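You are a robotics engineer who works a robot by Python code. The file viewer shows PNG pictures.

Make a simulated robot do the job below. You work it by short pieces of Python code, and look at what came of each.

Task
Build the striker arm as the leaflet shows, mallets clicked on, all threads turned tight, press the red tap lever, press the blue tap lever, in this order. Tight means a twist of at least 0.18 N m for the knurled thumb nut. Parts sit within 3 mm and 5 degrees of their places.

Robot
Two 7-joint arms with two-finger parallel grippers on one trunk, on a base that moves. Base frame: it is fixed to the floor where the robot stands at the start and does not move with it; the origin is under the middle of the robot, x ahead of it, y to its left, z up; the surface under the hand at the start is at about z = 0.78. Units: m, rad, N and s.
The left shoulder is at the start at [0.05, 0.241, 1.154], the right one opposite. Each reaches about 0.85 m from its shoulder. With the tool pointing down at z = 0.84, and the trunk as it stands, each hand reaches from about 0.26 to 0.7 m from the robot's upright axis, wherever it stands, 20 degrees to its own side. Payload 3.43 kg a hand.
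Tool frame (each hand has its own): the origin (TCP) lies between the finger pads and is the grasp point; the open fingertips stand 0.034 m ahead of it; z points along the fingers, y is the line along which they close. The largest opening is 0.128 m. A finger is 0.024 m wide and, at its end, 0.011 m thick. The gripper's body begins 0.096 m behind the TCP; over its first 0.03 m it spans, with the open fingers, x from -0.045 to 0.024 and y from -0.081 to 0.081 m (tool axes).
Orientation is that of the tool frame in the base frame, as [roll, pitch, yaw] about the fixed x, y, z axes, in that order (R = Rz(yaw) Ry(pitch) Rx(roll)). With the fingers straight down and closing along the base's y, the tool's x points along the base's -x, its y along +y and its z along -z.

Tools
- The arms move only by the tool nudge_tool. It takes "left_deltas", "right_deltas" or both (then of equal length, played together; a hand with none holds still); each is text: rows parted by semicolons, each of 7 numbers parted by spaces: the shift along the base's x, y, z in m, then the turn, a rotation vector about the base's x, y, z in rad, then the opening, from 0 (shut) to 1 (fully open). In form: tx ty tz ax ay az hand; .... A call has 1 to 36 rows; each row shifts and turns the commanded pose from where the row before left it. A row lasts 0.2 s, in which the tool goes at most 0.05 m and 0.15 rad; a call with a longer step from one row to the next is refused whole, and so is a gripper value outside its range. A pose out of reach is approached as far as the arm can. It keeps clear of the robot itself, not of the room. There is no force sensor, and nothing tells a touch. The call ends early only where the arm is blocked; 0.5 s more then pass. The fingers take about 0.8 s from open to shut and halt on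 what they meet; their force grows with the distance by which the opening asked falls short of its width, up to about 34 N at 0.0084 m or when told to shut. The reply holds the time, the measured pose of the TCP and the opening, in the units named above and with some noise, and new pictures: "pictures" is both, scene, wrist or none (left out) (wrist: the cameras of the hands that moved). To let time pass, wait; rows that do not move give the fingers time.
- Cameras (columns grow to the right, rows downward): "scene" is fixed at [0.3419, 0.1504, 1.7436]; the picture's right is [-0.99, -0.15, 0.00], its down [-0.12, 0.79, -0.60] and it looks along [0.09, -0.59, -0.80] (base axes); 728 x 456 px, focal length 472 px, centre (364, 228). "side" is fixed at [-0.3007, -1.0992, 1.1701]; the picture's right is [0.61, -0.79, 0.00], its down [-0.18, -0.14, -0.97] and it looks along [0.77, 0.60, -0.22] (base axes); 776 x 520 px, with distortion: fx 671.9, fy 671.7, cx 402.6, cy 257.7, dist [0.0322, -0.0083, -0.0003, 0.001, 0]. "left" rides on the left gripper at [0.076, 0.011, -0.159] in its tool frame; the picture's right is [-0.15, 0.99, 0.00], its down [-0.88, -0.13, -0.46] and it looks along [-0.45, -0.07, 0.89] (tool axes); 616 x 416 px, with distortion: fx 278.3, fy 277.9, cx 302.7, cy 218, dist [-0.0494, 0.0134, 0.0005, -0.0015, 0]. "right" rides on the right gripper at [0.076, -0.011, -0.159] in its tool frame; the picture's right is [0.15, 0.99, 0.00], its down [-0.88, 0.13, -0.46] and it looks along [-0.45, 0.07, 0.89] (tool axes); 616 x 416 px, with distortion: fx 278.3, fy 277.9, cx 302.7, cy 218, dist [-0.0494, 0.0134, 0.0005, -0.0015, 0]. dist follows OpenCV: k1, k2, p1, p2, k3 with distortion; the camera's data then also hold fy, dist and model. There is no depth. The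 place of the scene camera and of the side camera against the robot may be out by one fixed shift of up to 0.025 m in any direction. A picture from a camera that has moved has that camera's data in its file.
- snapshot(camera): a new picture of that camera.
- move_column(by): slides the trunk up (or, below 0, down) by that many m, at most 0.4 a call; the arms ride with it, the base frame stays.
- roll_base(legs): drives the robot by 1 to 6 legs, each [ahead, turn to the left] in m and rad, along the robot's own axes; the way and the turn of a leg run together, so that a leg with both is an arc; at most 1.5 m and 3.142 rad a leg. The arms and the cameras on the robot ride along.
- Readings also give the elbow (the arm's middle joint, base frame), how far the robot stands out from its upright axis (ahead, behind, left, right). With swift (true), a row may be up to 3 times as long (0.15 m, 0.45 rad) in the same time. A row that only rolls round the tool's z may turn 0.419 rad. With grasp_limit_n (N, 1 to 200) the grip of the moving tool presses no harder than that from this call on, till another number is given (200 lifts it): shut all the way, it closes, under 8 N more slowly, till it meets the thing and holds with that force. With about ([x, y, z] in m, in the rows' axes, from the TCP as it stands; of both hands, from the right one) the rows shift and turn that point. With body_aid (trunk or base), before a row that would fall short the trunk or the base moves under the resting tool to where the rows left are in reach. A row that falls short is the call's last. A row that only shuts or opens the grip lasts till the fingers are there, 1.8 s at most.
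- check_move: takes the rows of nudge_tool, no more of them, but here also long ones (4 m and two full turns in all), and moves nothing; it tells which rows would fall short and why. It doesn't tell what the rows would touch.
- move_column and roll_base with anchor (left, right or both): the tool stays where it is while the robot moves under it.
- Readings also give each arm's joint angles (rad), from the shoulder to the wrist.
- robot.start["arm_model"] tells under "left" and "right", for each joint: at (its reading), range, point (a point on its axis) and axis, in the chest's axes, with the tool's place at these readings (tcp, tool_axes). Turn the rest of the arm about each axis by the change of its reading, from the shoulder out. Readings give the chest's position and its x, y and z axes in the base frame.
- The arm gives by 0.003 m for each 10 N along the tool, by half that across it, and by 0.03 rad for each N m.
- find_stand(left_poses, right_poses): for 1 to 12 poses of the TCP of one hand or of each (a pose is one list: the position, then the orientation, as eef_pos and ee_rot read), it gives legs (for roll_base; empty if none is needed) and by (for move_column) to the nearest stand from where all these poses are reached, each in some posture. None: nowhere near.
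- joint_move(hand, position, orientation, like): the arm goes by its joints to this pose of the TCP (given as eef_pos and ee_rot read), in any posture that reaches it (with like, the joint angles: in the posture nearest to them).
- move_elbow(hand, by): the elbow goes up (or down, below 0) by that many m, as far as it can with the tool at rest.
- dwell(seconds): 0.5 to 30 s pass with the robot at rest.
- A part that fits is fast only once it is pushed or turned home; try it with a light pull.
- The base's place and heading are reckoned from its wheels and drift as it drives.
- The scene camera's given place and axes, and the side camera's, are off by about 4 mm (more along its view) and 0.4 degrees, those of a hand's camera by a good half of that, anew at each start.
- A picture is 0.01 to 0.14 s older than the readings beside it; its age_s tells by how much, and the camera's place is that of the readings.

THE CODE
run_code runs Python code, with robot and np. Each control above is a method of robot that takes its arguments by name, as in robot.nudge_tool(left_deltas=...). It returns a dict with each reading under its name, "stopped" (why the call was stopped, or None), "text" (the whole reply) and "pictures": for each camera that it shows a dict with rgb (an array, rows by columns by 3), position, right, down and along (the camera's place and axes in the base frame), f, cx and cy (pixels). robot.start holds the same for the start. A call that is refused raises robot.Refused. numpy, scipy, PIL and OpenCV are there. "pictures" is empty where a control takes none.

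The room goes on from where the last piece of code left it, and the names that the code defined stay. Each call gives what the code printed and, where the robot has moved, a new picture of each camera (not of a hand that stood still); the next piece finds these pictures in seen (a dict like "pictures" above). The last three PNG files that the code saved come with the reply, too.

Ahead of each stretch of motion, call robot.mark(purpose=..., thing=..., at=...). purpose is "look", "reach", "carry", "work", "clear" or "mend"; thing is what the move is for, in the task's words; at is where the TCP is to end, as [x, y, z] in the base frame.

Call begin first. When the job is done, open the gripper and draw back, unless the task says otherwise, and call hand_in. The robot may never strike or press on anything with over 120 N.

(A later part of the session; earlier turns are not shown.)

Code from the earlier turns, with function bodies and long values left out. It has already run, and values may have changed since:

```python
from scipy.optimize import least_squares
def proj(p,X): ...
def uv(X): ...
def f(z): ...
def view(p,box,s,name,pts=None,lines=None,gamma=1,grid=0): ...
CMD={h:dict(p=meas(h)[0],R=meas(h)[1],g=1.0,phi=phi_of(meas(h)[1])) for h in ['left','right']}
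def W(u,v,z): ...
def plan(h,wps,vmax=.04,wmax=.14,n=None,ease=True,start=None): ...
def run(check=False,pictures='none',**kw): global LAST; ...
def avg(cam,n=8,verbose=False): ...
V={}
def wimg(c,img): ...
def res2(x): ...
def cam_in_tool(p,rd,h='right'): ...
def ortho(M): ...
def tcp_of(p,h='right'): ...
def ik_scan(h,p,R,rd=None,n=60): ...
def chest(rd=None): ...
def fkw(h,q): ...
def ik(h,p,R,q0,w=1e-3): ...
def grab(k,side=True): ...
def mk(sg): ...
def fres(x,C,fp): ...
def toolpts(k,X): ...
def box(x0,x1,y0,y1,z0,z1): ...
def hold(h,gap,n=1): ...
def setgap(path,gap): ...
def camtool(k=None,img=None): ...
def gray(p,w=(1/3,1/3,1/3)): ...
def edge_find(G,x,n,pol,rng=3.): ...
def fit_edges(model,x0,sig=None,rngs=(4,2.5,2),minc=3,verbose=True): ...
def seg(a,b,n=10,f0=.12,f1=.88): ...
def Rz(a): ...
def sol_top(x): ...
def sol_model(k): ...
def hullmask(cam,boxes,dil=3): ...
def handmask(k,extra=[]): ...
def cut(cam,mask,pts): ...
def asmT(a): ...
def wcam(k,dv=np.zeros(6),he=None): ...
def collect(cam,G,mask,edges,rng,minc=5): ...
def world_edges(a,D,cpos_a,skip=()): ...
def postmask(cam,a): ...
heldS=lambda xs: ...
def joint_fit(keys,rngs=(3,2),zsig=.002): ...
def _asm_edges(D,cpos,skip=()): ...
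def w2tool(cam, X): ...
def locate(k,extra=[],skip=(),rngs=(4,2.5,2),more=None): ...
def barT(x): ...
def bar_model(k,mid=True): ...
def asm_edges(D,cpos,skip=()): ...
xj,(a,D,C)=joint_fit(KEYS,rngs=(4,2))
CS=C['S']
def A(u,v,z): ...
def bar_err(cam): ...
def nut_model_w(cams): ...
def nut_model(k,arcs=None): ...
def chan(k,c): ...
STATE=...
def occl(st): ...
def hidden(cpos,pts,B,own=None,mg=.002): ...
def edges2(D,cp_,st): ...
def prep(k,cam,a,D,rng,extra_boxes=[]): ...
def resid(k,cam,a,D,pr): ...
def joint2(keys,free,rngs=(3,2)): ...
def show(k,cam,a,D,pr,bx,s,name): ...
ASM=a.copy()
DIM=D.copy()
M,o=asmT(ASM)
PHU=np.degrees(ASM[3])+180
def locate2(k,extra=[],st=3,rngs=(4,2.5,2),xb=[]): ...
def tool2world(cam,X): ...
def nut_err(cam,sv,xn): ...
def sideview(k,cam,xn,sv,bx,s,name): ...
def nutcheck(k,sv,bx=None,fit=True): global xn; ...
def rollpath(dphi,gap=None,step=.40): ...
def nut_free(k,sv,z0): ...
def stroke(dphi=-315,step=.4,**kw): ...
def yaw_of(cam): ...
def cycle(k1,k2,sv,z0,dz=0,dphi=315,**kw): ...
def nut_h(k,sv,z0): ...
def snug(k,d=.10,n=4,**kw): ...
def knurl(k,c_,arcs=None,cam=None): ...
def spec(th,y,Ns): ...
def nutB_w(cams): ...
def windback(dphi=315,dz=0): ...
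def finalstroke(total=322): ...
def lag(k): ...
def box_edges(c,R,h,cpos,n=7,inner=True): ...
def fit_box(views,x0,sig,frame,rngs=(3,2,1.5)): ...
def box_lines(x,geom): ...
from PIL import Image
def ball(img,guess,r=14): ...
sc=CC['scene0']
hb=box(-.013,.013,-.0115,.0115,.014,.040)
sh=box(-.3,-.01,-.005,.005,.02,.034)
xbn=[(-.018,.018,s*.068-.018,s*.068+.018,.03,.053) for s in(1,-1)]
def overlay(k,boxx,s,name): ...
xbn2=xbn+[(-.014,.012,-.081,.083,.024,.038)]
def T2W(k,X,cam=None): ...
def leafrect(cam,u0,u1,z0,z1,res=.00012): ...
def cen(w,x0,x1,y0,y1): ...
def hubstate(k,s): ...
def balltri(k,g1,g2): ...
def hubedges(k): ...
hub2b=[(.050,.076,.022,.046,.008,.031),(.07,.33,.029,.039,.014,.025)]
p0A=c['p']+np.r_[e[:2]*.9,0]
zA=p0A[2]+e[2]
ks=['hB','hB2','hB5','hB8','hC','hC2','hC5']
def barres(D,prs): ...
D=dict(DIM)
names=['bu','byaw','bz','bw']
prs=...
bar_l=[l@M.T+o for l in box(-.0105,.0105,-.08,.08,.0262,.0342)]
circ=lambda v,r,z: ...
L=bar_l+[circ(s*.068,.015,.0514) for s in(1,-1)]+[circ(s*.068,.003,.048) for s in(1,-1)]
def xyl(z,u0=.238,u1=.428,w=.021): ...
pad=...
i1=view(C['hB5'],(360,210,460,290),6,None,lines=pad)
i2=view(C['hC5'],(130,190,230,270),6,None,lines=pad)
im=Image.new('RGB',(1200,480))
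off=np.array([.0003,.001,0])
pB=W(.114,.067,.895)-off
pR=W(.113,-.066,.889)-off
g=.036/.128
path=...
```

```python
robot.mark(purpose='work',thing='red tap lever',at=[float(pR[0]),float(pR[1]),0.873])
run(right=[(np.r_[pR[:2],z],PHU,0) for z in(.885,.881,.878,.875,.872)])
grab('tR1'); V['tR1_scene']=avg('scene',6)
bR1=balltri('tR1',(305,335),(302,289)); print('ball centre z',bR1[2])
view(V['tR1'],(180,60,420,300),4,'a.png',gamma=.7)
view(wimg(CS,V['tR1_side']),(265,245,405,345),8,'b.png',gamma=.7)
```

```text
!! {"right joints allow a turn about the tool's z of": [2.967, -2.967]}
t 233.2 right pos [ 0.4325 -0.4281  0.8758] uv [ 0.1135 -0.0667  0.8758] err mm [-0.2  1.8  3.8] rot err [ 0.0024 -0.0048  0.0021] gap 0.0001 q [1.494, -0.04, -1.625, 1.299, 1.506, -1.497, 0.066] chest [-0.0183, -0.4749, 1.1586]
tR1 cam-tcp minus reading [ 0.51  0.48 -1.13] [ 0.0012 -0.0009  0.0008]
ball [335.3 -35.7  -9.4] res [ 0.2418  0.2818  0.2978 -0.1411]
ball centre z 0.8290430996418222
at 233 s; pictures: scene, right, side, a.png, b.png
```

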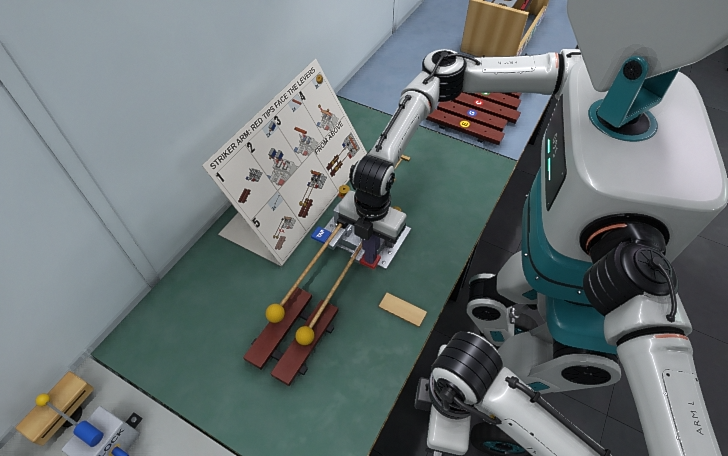

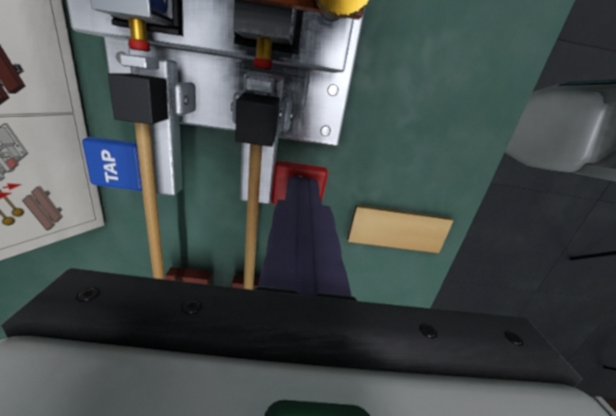

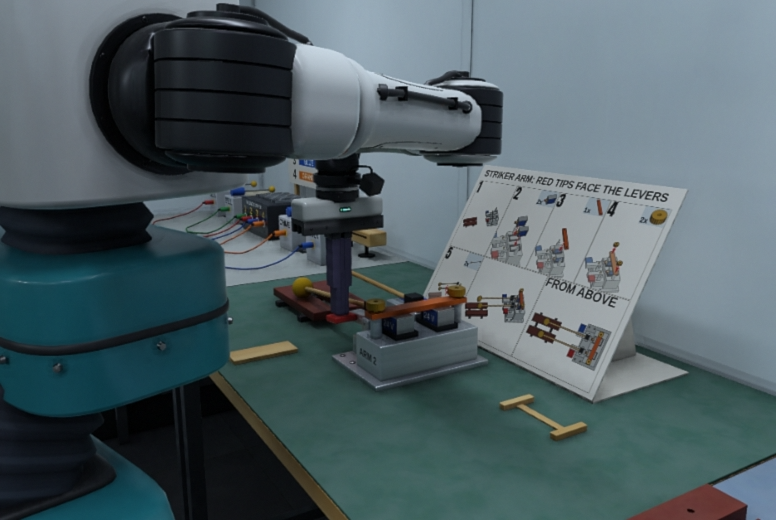

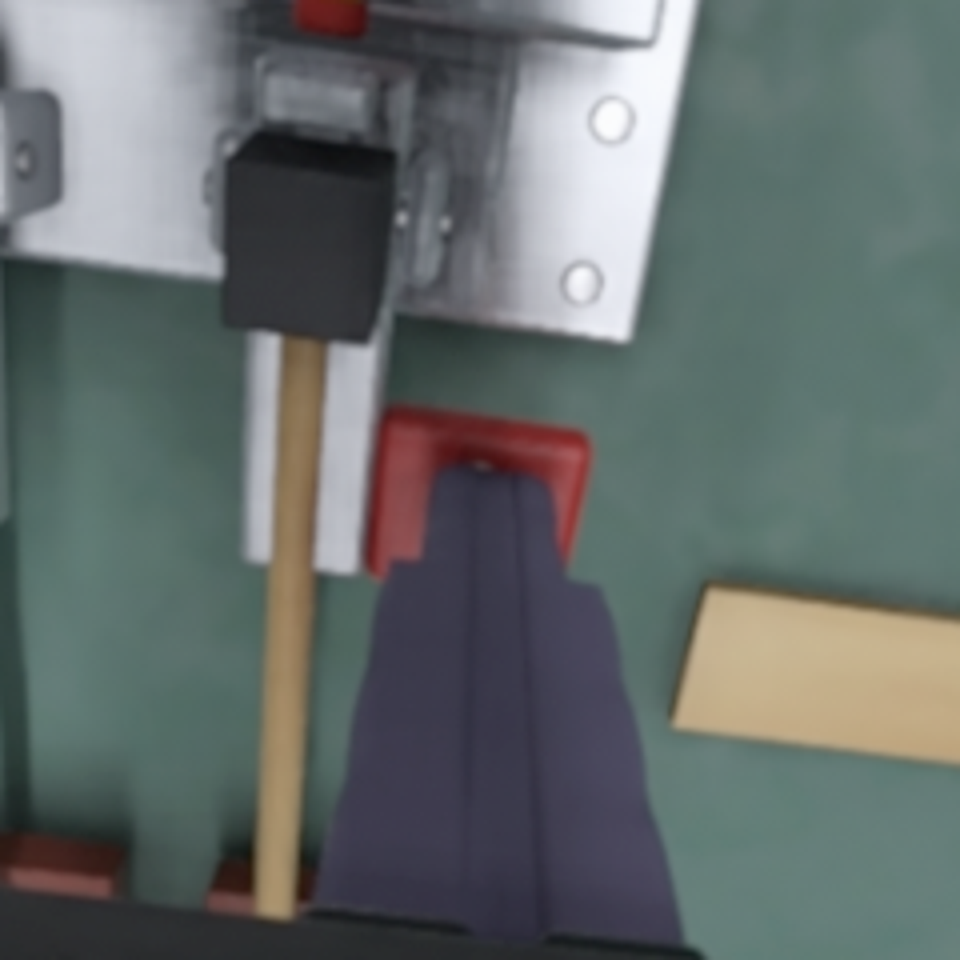

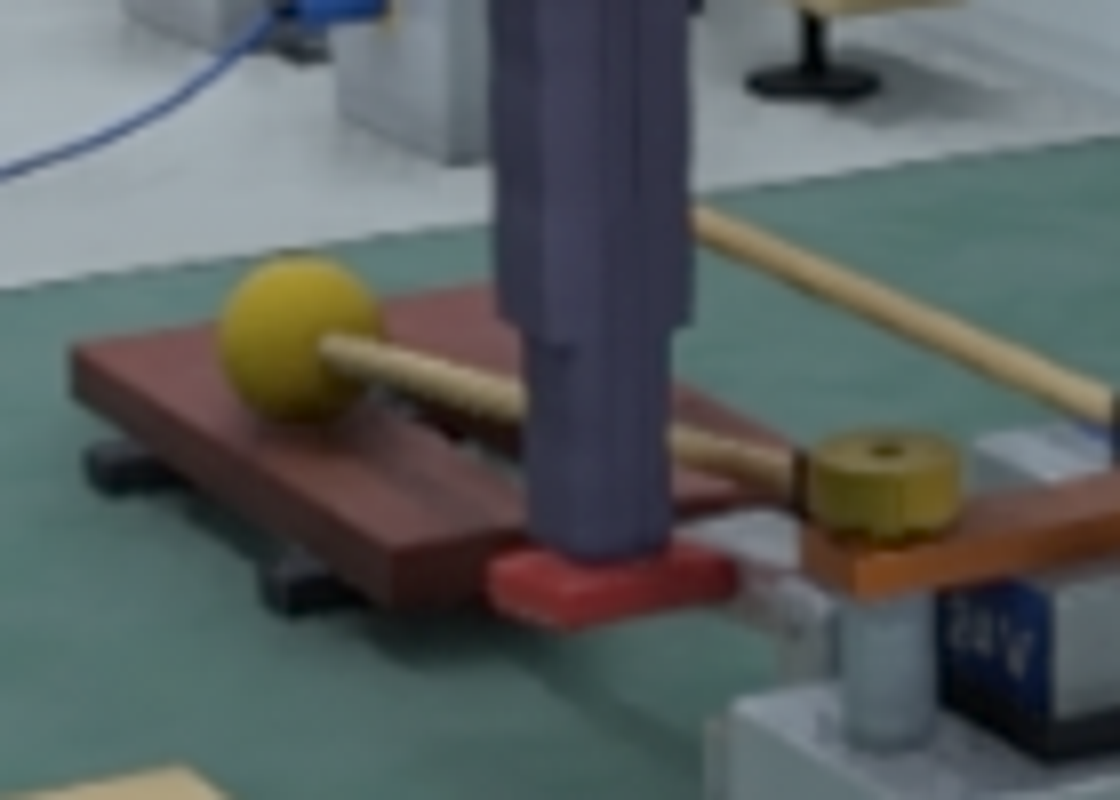

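```python
run(right=[(np.r_[pR[:2],.870],PHU,0)])
grab('tR2'); V['tR2_scene']=avg('scene',6)
bR2=balltri('tR2',(305,335),(302,289)); print('ball centre z',bR2[2], 'TCP', tcp_of(V['tR1'])[0],tcp_of(V['tR2'])[0])
i1=view(wimg(CS,V['tR1_side']),(280,265,330,310),11,None,gamma=.7); i2=view(wimg(CS,V['tR2_side']),(280,265,330,310),11,None,gamma=.7)
im=Image.new('RGB',(1100,495)); im.paste(i1,(0,0)); im.paste(i2,(550,0)); im.save('a.png')
```

```text
!! {"right joints allow a turn about the tool's z of": [2.967, -2.967]}
t 233.7 right pos [ 0.4325 -0.428   0.8757] uv [ 0.1136 -0.0668  0.8757] err mm [-0.2  1.9  5.7] rot err [ 0.0012 -0.0054  0.0021] gap 0.0001 q [1.492, -0.042, -1.625, 1.295, 1.506, -1.499, 0.063] chest [-0.0187, -0.4749, 1.1586]
tR2 cam-tcp minus reading [ 0.54  0.39 -0.98] [ 0.0018 -0.0001  0.0015]
ball [335.3 -35.7  -9.4] res [ 0.2362  0.2752  0.2909 -0.1379]
ball centre z 0.8291014106754268 TCP [ 0.433  -0.4276  0.8747] [ 0.433  -0.4276  0.8747]
at 234 s; pictures: scene, side, a.png
```

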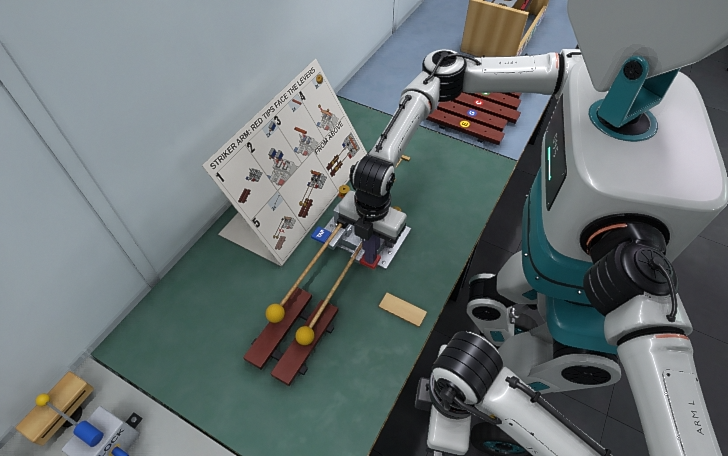

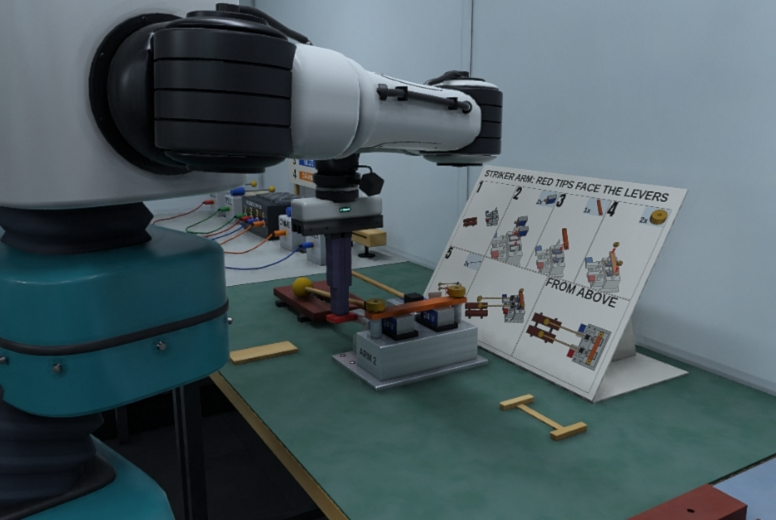

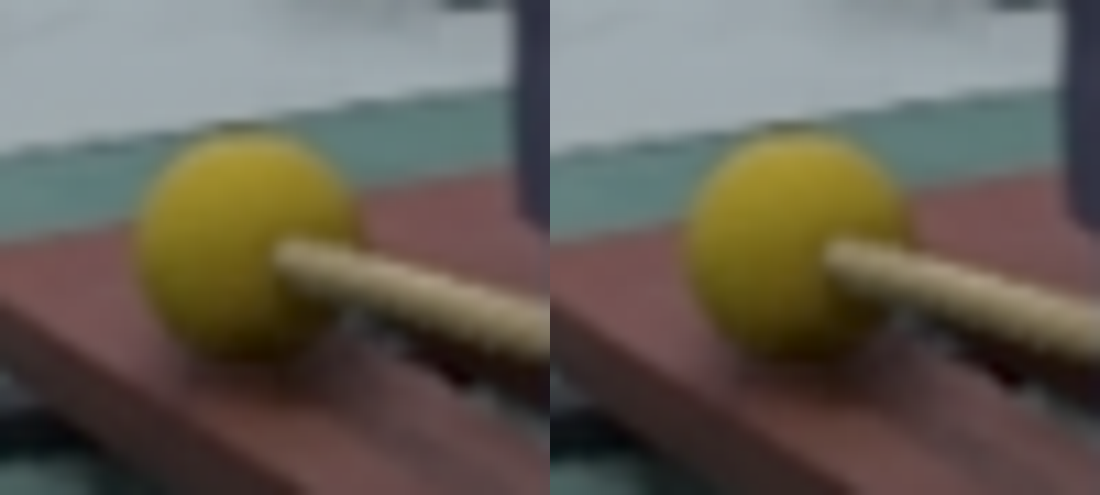

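```python
pB=W(.113,.066,.889)-np.array([.0008,.001,0])
robot.mark(purpose='reach',thing='blue tap lever',at=[float(v) for v in pB])
path=[(np.r_[pR[:2],z],PHU,0) for z in(.876,.883)]
st=dict(CMD['right']); st['p']=np.r_[pR[:2],.883]
path+=setgap(plan('right',[(W(.113,-.064,.908)-off,PHU,0),(W(.113,-.034,.921)-off,PHU,0),(W(.113,.034,.921)-off,PHU,0),(W(.113,.064,.908)-off,PHU,0),(pB,PHU,0)],vmax=.025,start=st),0)
for q in path: print(np.round(np.r_[uv(q[0])],4))
run(right=path)
grab('tB0'); V['tB0_scene']=avg('scene',6)
bR3=balltri('tB0',(303,328),(301,271)); bB0=balltri('tB0',(276,314),(336,266))
view(V['tB0'],(200,60,480,300),4,'a.png',gamma=.7)
view(wimg(CS,V['tB0_side']),(265,235,455,345),6,'b.png',gamma=.7)
```

```text
[ 0.112  -0.0659  0.876 ]
[ 0.112  -0.0659  0.883 ]
[ 0.112  -0.0657  0.8927]
[ 0.112  -0.0617  0.9114]
[ 0.112  -0.0394  0.9205]
[ 0.112  -0.0151  0.921 ]
[0.112  0.0093 0.921 ]
[0.112  0.0336 0.921 ]
[0.112  0.0569 0.9148]
[0.1118 0.0653 0.8987]
[0.1118 0.0656 0.889 ]
!! {"right joints allow a turn about the tool's z of": [3.491, -2.443]}
t 236.4 right pos [ 0.5535 -0.4765  0.8881] uv [0.112  0.0636 0.8881] err mm [-1.8  0.9 -0.9] rot err [0.0011 0.0002 0.0041] gap 0.0001 q [1.503, -0.182, -1.567, 0.635, 1.518, -1.524, -0.461] chest [-0.0179, -0.4744, 1.1575]
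tB0 cam-tcp minus reading [ 0.18  0.67 -0.91] [ 0.0024 -0.0012 -0.0012]
ball [334.1 -35.2  22.1] res [ 0.1678  0.2005  0.2128 -0.104 ]
ball [334.   33.5  22.3] res [-0.0106 -0.0142 -0.0142  0.0079]
at 236 s; pictures: scene, right, side, a.png, b.png
```

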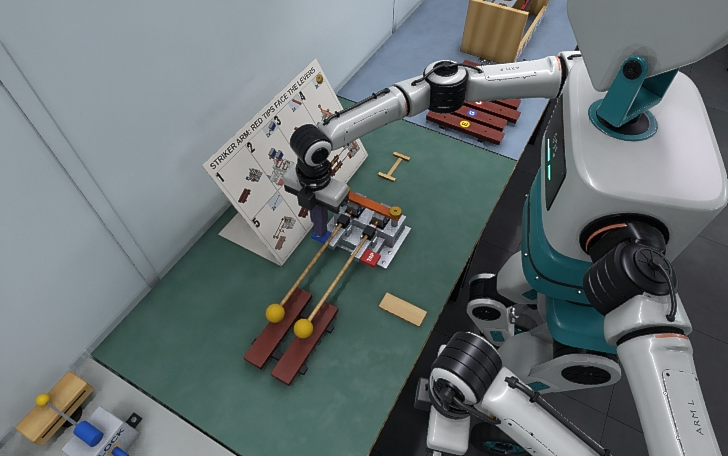

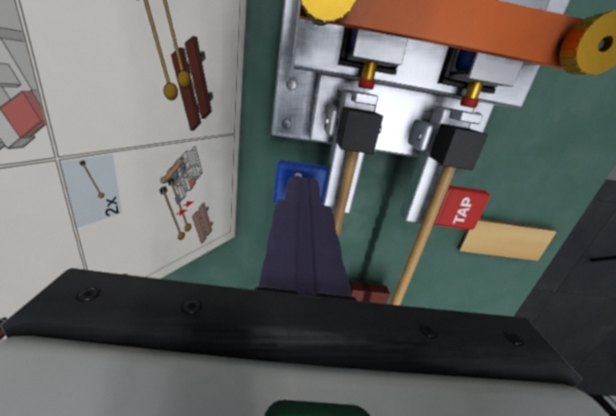

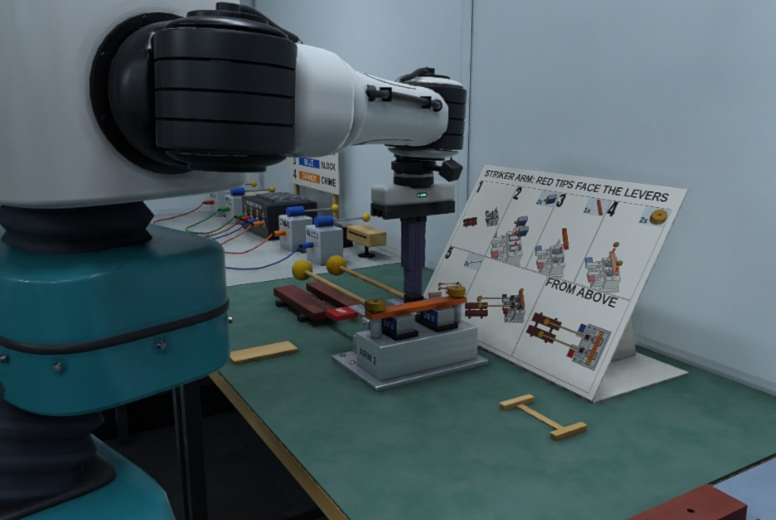

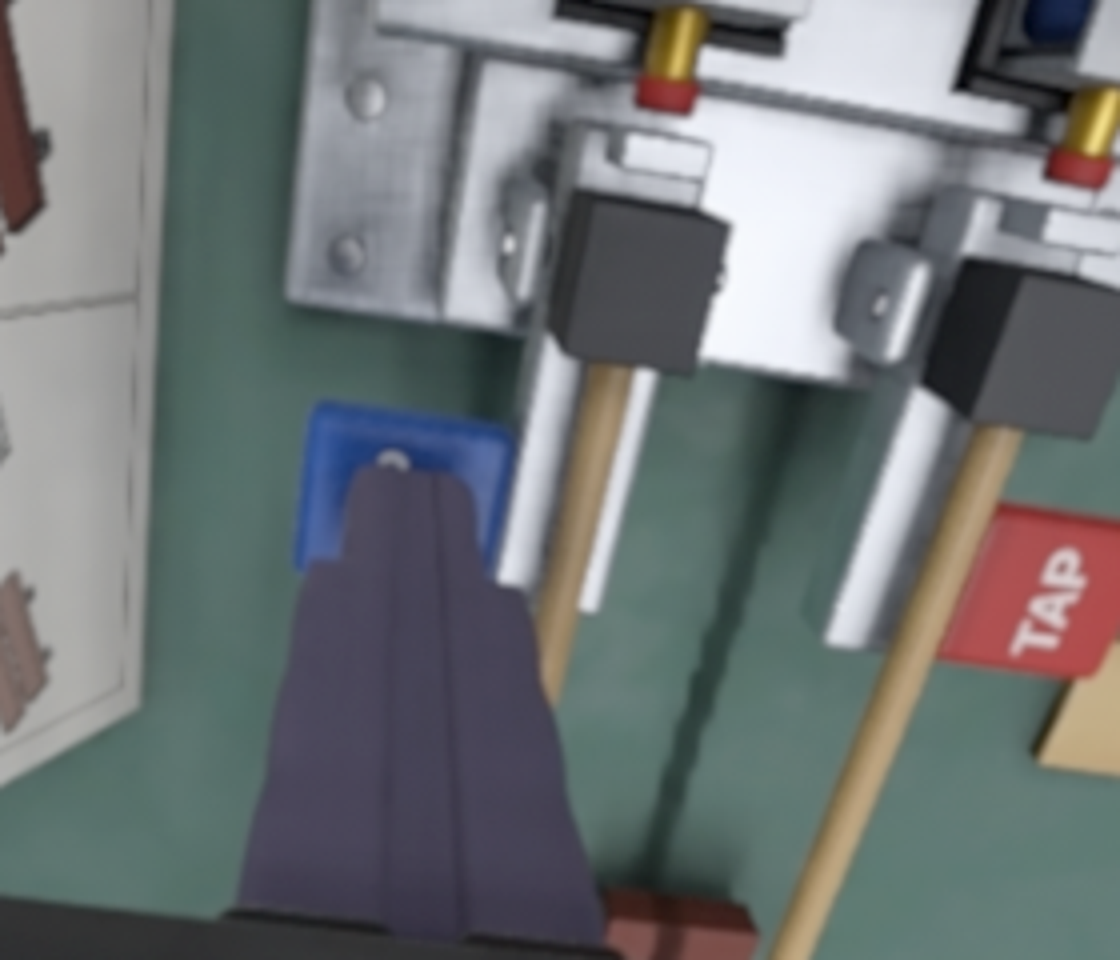

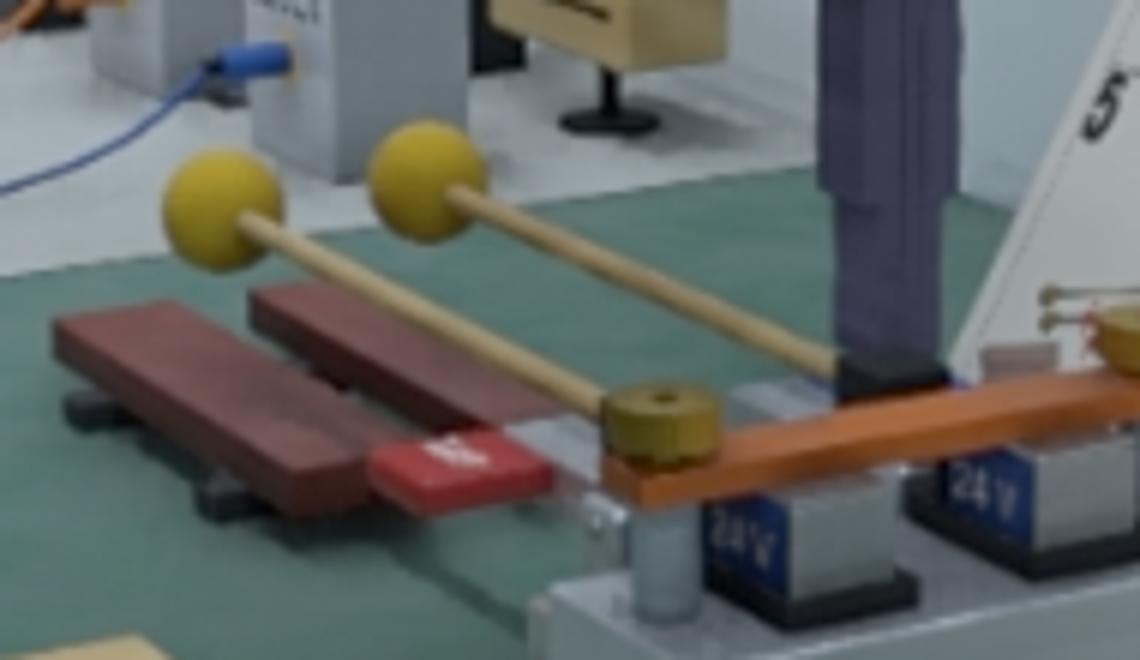

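```python
robot.mark(purpose='work',thing='blue tap lever',at=[float(pB[0]),float(pB[1]),0.874])
run(right=[(np.r_[pB[:2],z],PHU,0) for z in(.885,.881,.877,.8735,.871)])
grab('tB1'); V['tB1_scene']=avg('scene',6)
bB1=balltri('tB1',(278,321),(337,283)); print('ball centre z',bB1[2])
view(wimg(CS,V['tB1_side']),(265,235,455,345),6,'b.png',gamma=.7)
```

```text
!! {"right joints allow a turn about the tool's z of": [3.491, -2.443]}
t 237.7 right pos [ 0.5549 -0.4754  0.8746] uv [0.1135 0.0645 0.8746] err mm [-0.4  2.   3.6] rot err [ 0.0043 -0.0055  0.0041] gap 0.0001 q [1.478, -0.194, -1.569, 0.609, 1.504, -1.503, -0.473] chest [-0.0199, -0.4738, 1.1581]
tB1 cam-tcp minus reading [-0.17  0.52 -0.15] [-0.0006  0.0014  0.0005]
ball [334.9  33.8  -9.3] res [-0.0386 -0.0504 -0.0501  0.0272]
ball centre z 0.8291993997871745
at 238 s; pictures: scene, right, side, b.png
```

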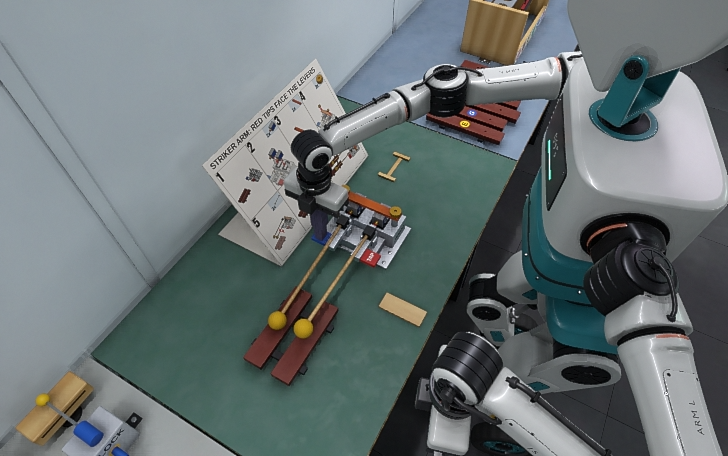

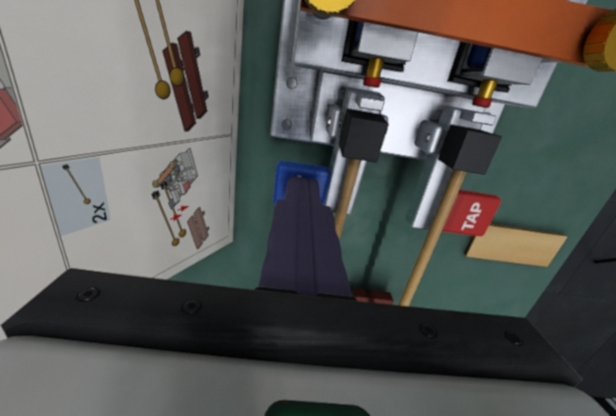

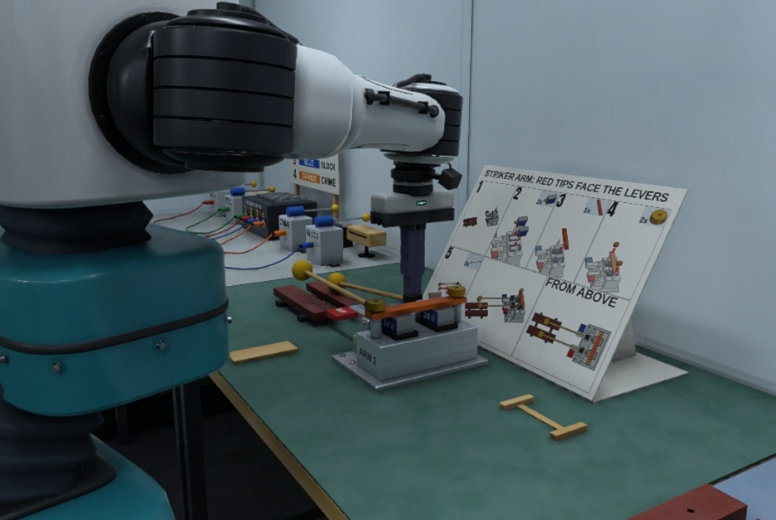

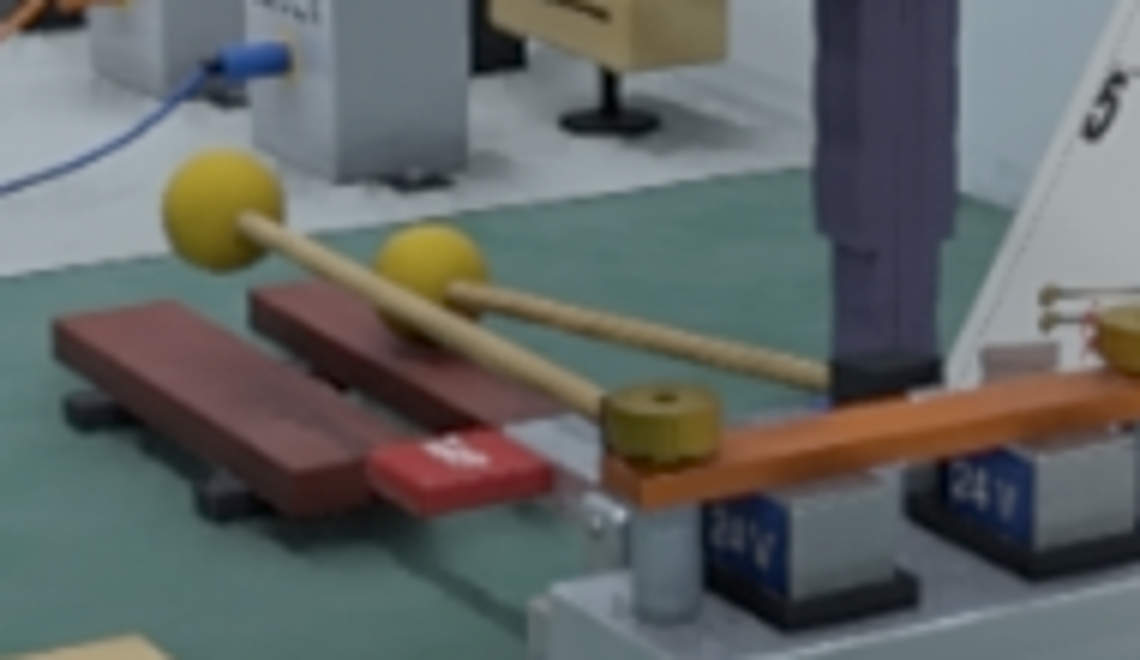

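```python
pE=W(.07,-.10,1.0)
robot.mark(purpose='clear',thing='blue tap lever',at=[float(v) for v in pE])
path=[(np.r_[pB[:2],z],PHU,0) for z in(.876,.884)]
st=dict(CMD['right']); st['p']=np.r_[pB[:2],.884]
path+=plan('right',[(W(.112,.063,.922),PHU,0),(W(.102,.02,.968),PHU,.035),(pE,PHU,.10)],vmax=.035,start=st)
for q in path: print(np.round(np.r_[uv(q[0]),q[2]],4))
run(right=path,check=True)
run(right=path)
grab('end'); V['end_scene']=avg('scene',6)
balltri('end',(303,328),(301,271)); balltri('end',(276,314),(336,266))
Image.fromarray(V['end']['rgb']).resize((1232,832),Image.LANCZOS).save('a.png')
view(V['end_side'],(220,215,520,405),4.5,'b.png',gamma=.7)
view(V['end_scene'],(200,130,460,400),4,'c.png')
```

```text
[0.1118 0.0656 0.876  0.    ]
[0.1118 0.0656 0.884  0.    ]
[0.1118 0.0653 0.8966 0.    ]
[0.112  0.063  0.9217 0.    ]
[0.1087 0.0472 0.9481 0.1002]
[0.1026 0.0226 0.9666 0.2593]
[ 0.0956 -0.0052  0.9798  0.4014]
[ 0.0881 -0.034   0.9901  0.5315]
[ 0.0801 -0.0637  0.997   0.6511]
[ 0.0734 -0.0879  0.9997  0.7395]
[ 0.07   -0.1     1.      0.7812]
11 rows: every row is in reach
!! {"right joints allow a turn about the tool's z of": [2.793, -3.142]}
t 240.3 right pos [ 0.3849 -0.454   1.0003] uv [ 0.0722 -0.1018  1.0003] err mm [-0.9  2.7  0.3] rot err [ 0.0006 -0.0041  0.0041] gap 0.1 q [1.691, 0.08, -1.456, 1.567, 1.686, -1.695, 0.222] chest [-0.0177, -0.4737, 1.1565]
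end cam-tcp minus reading [-0.6   0.73 -0.93] [ 0.0002 -0.0022 -0.0012]
ball [334.7 -35.4  23.3] res [ 0.1267  0.1514  0.1608 -0.0787]
ball [334.   33.5  22.3] res [-0.0424 -0.0569 -0.0568  0.0317]
at 240 s; pictures: scene, right, side, a.png, b.png, c.png
```

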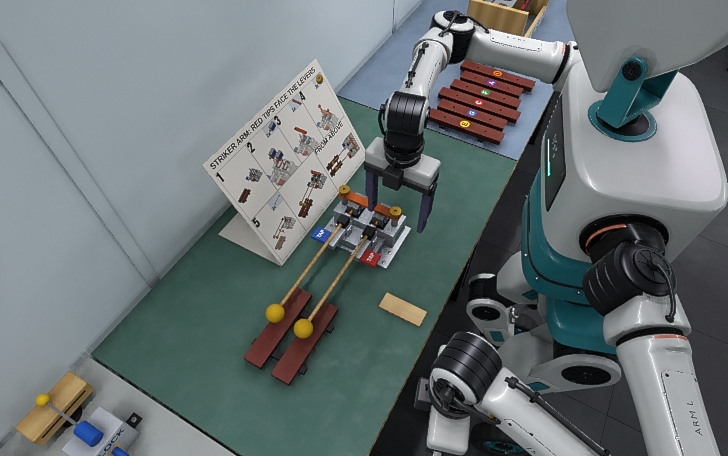

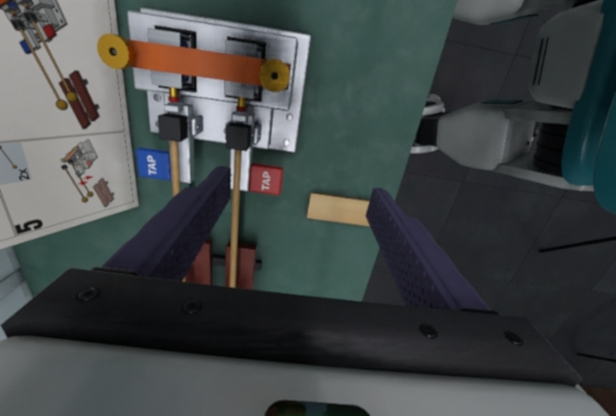

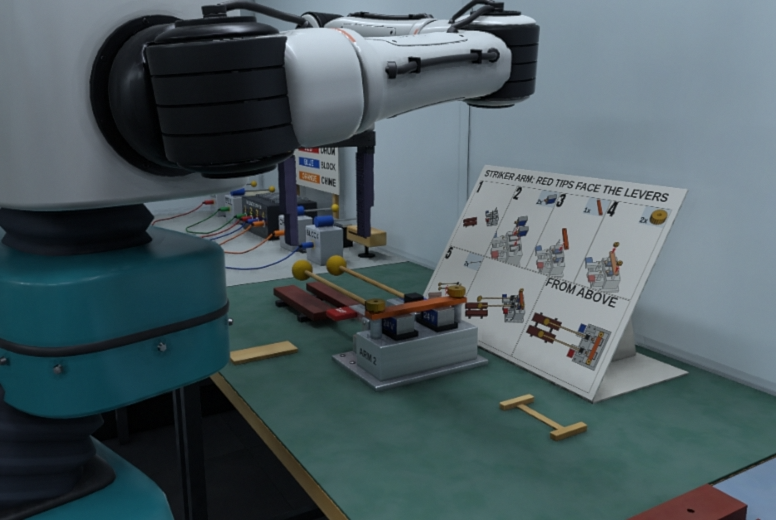

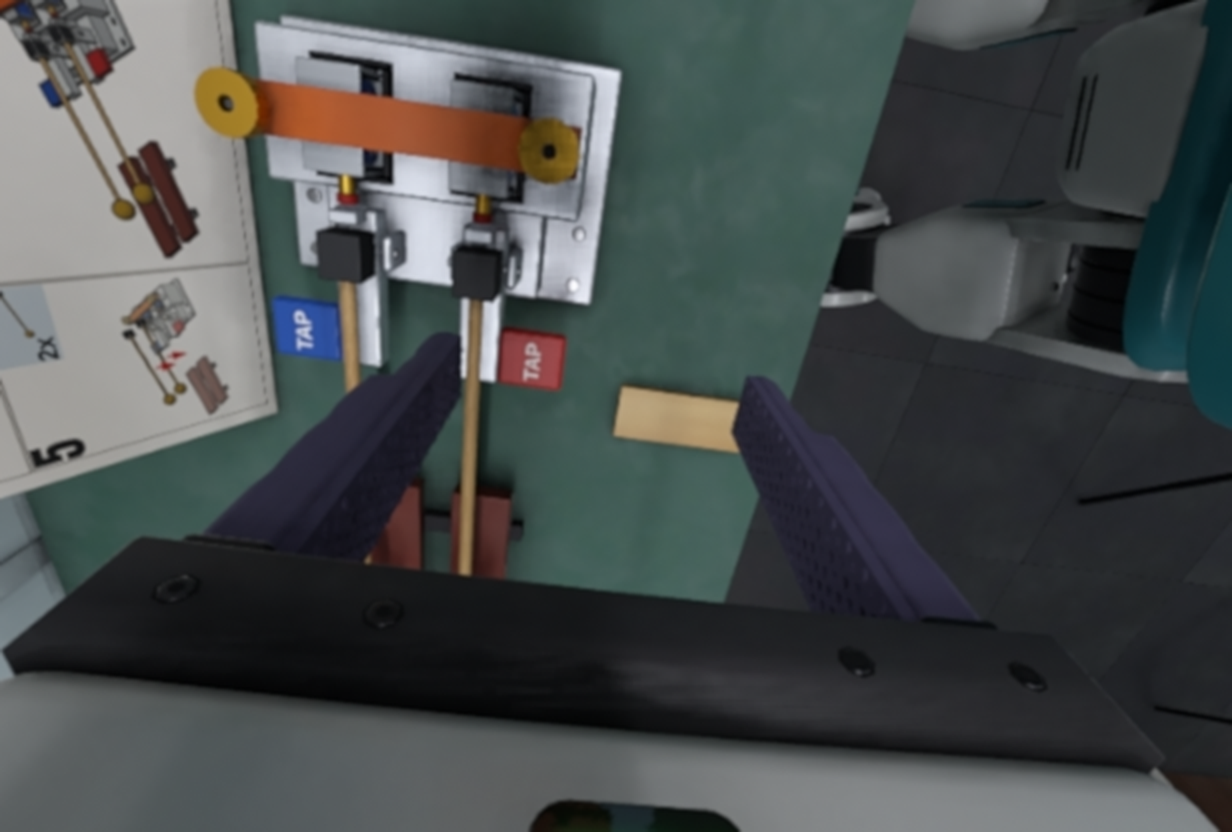

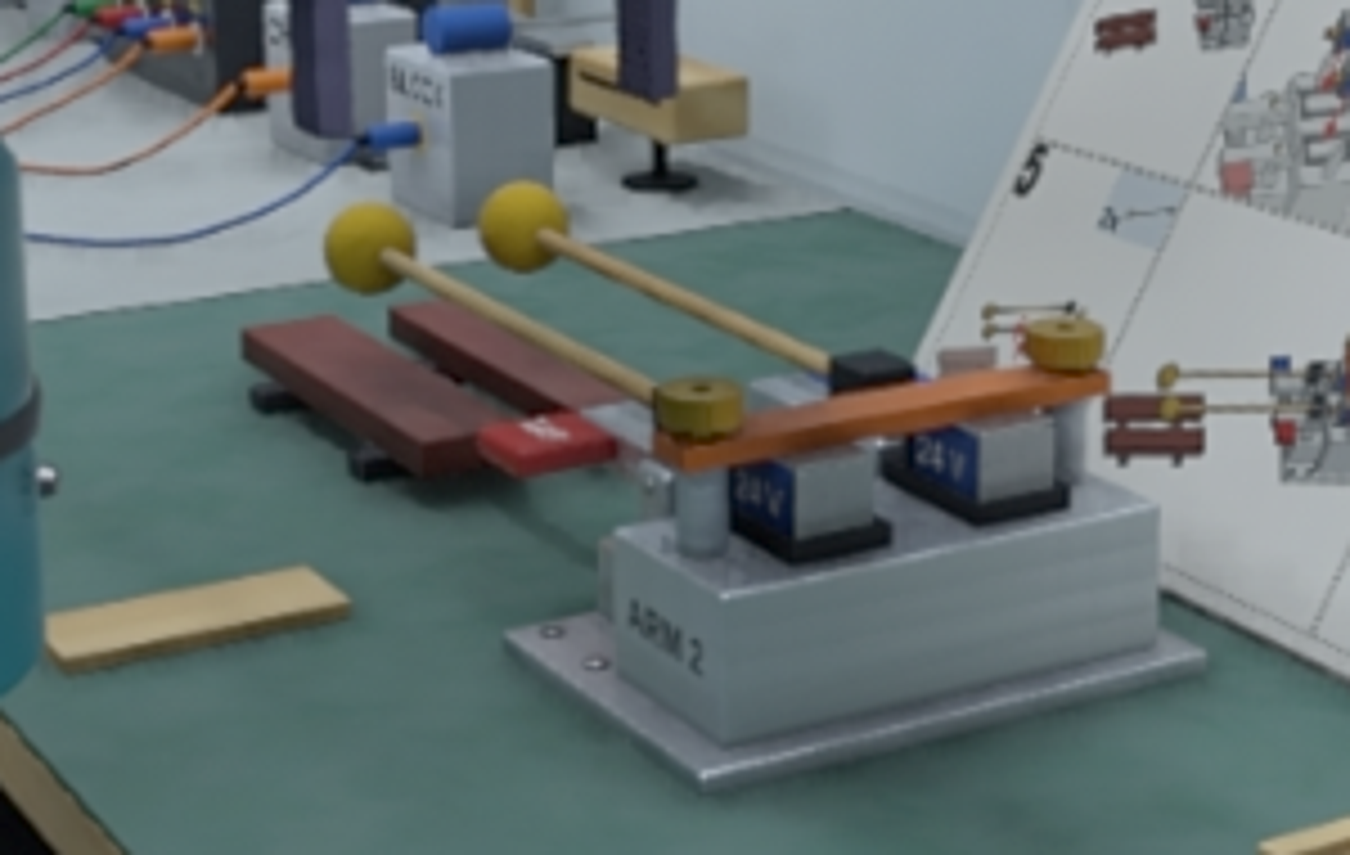

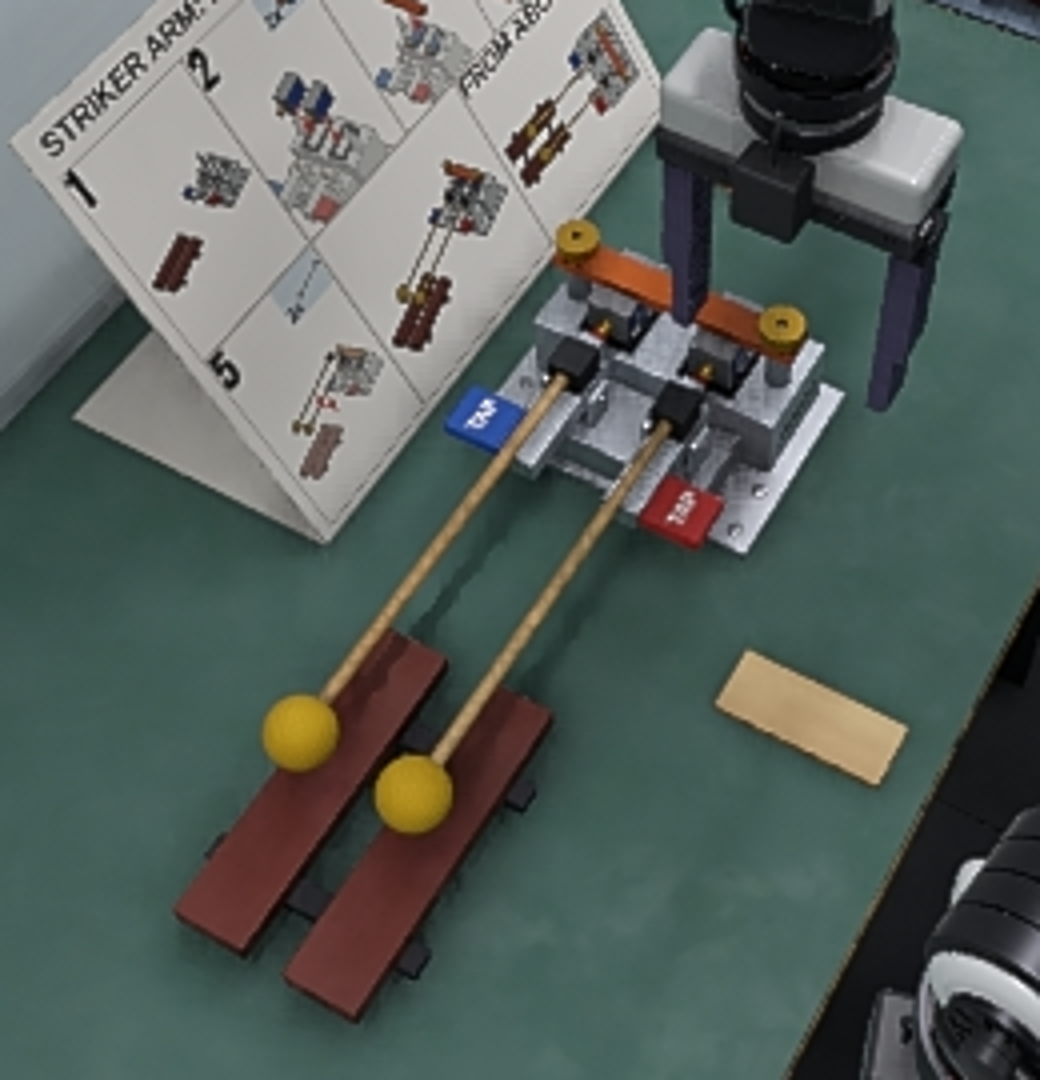

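Request:
hand_in()

```text
Handed in.
```

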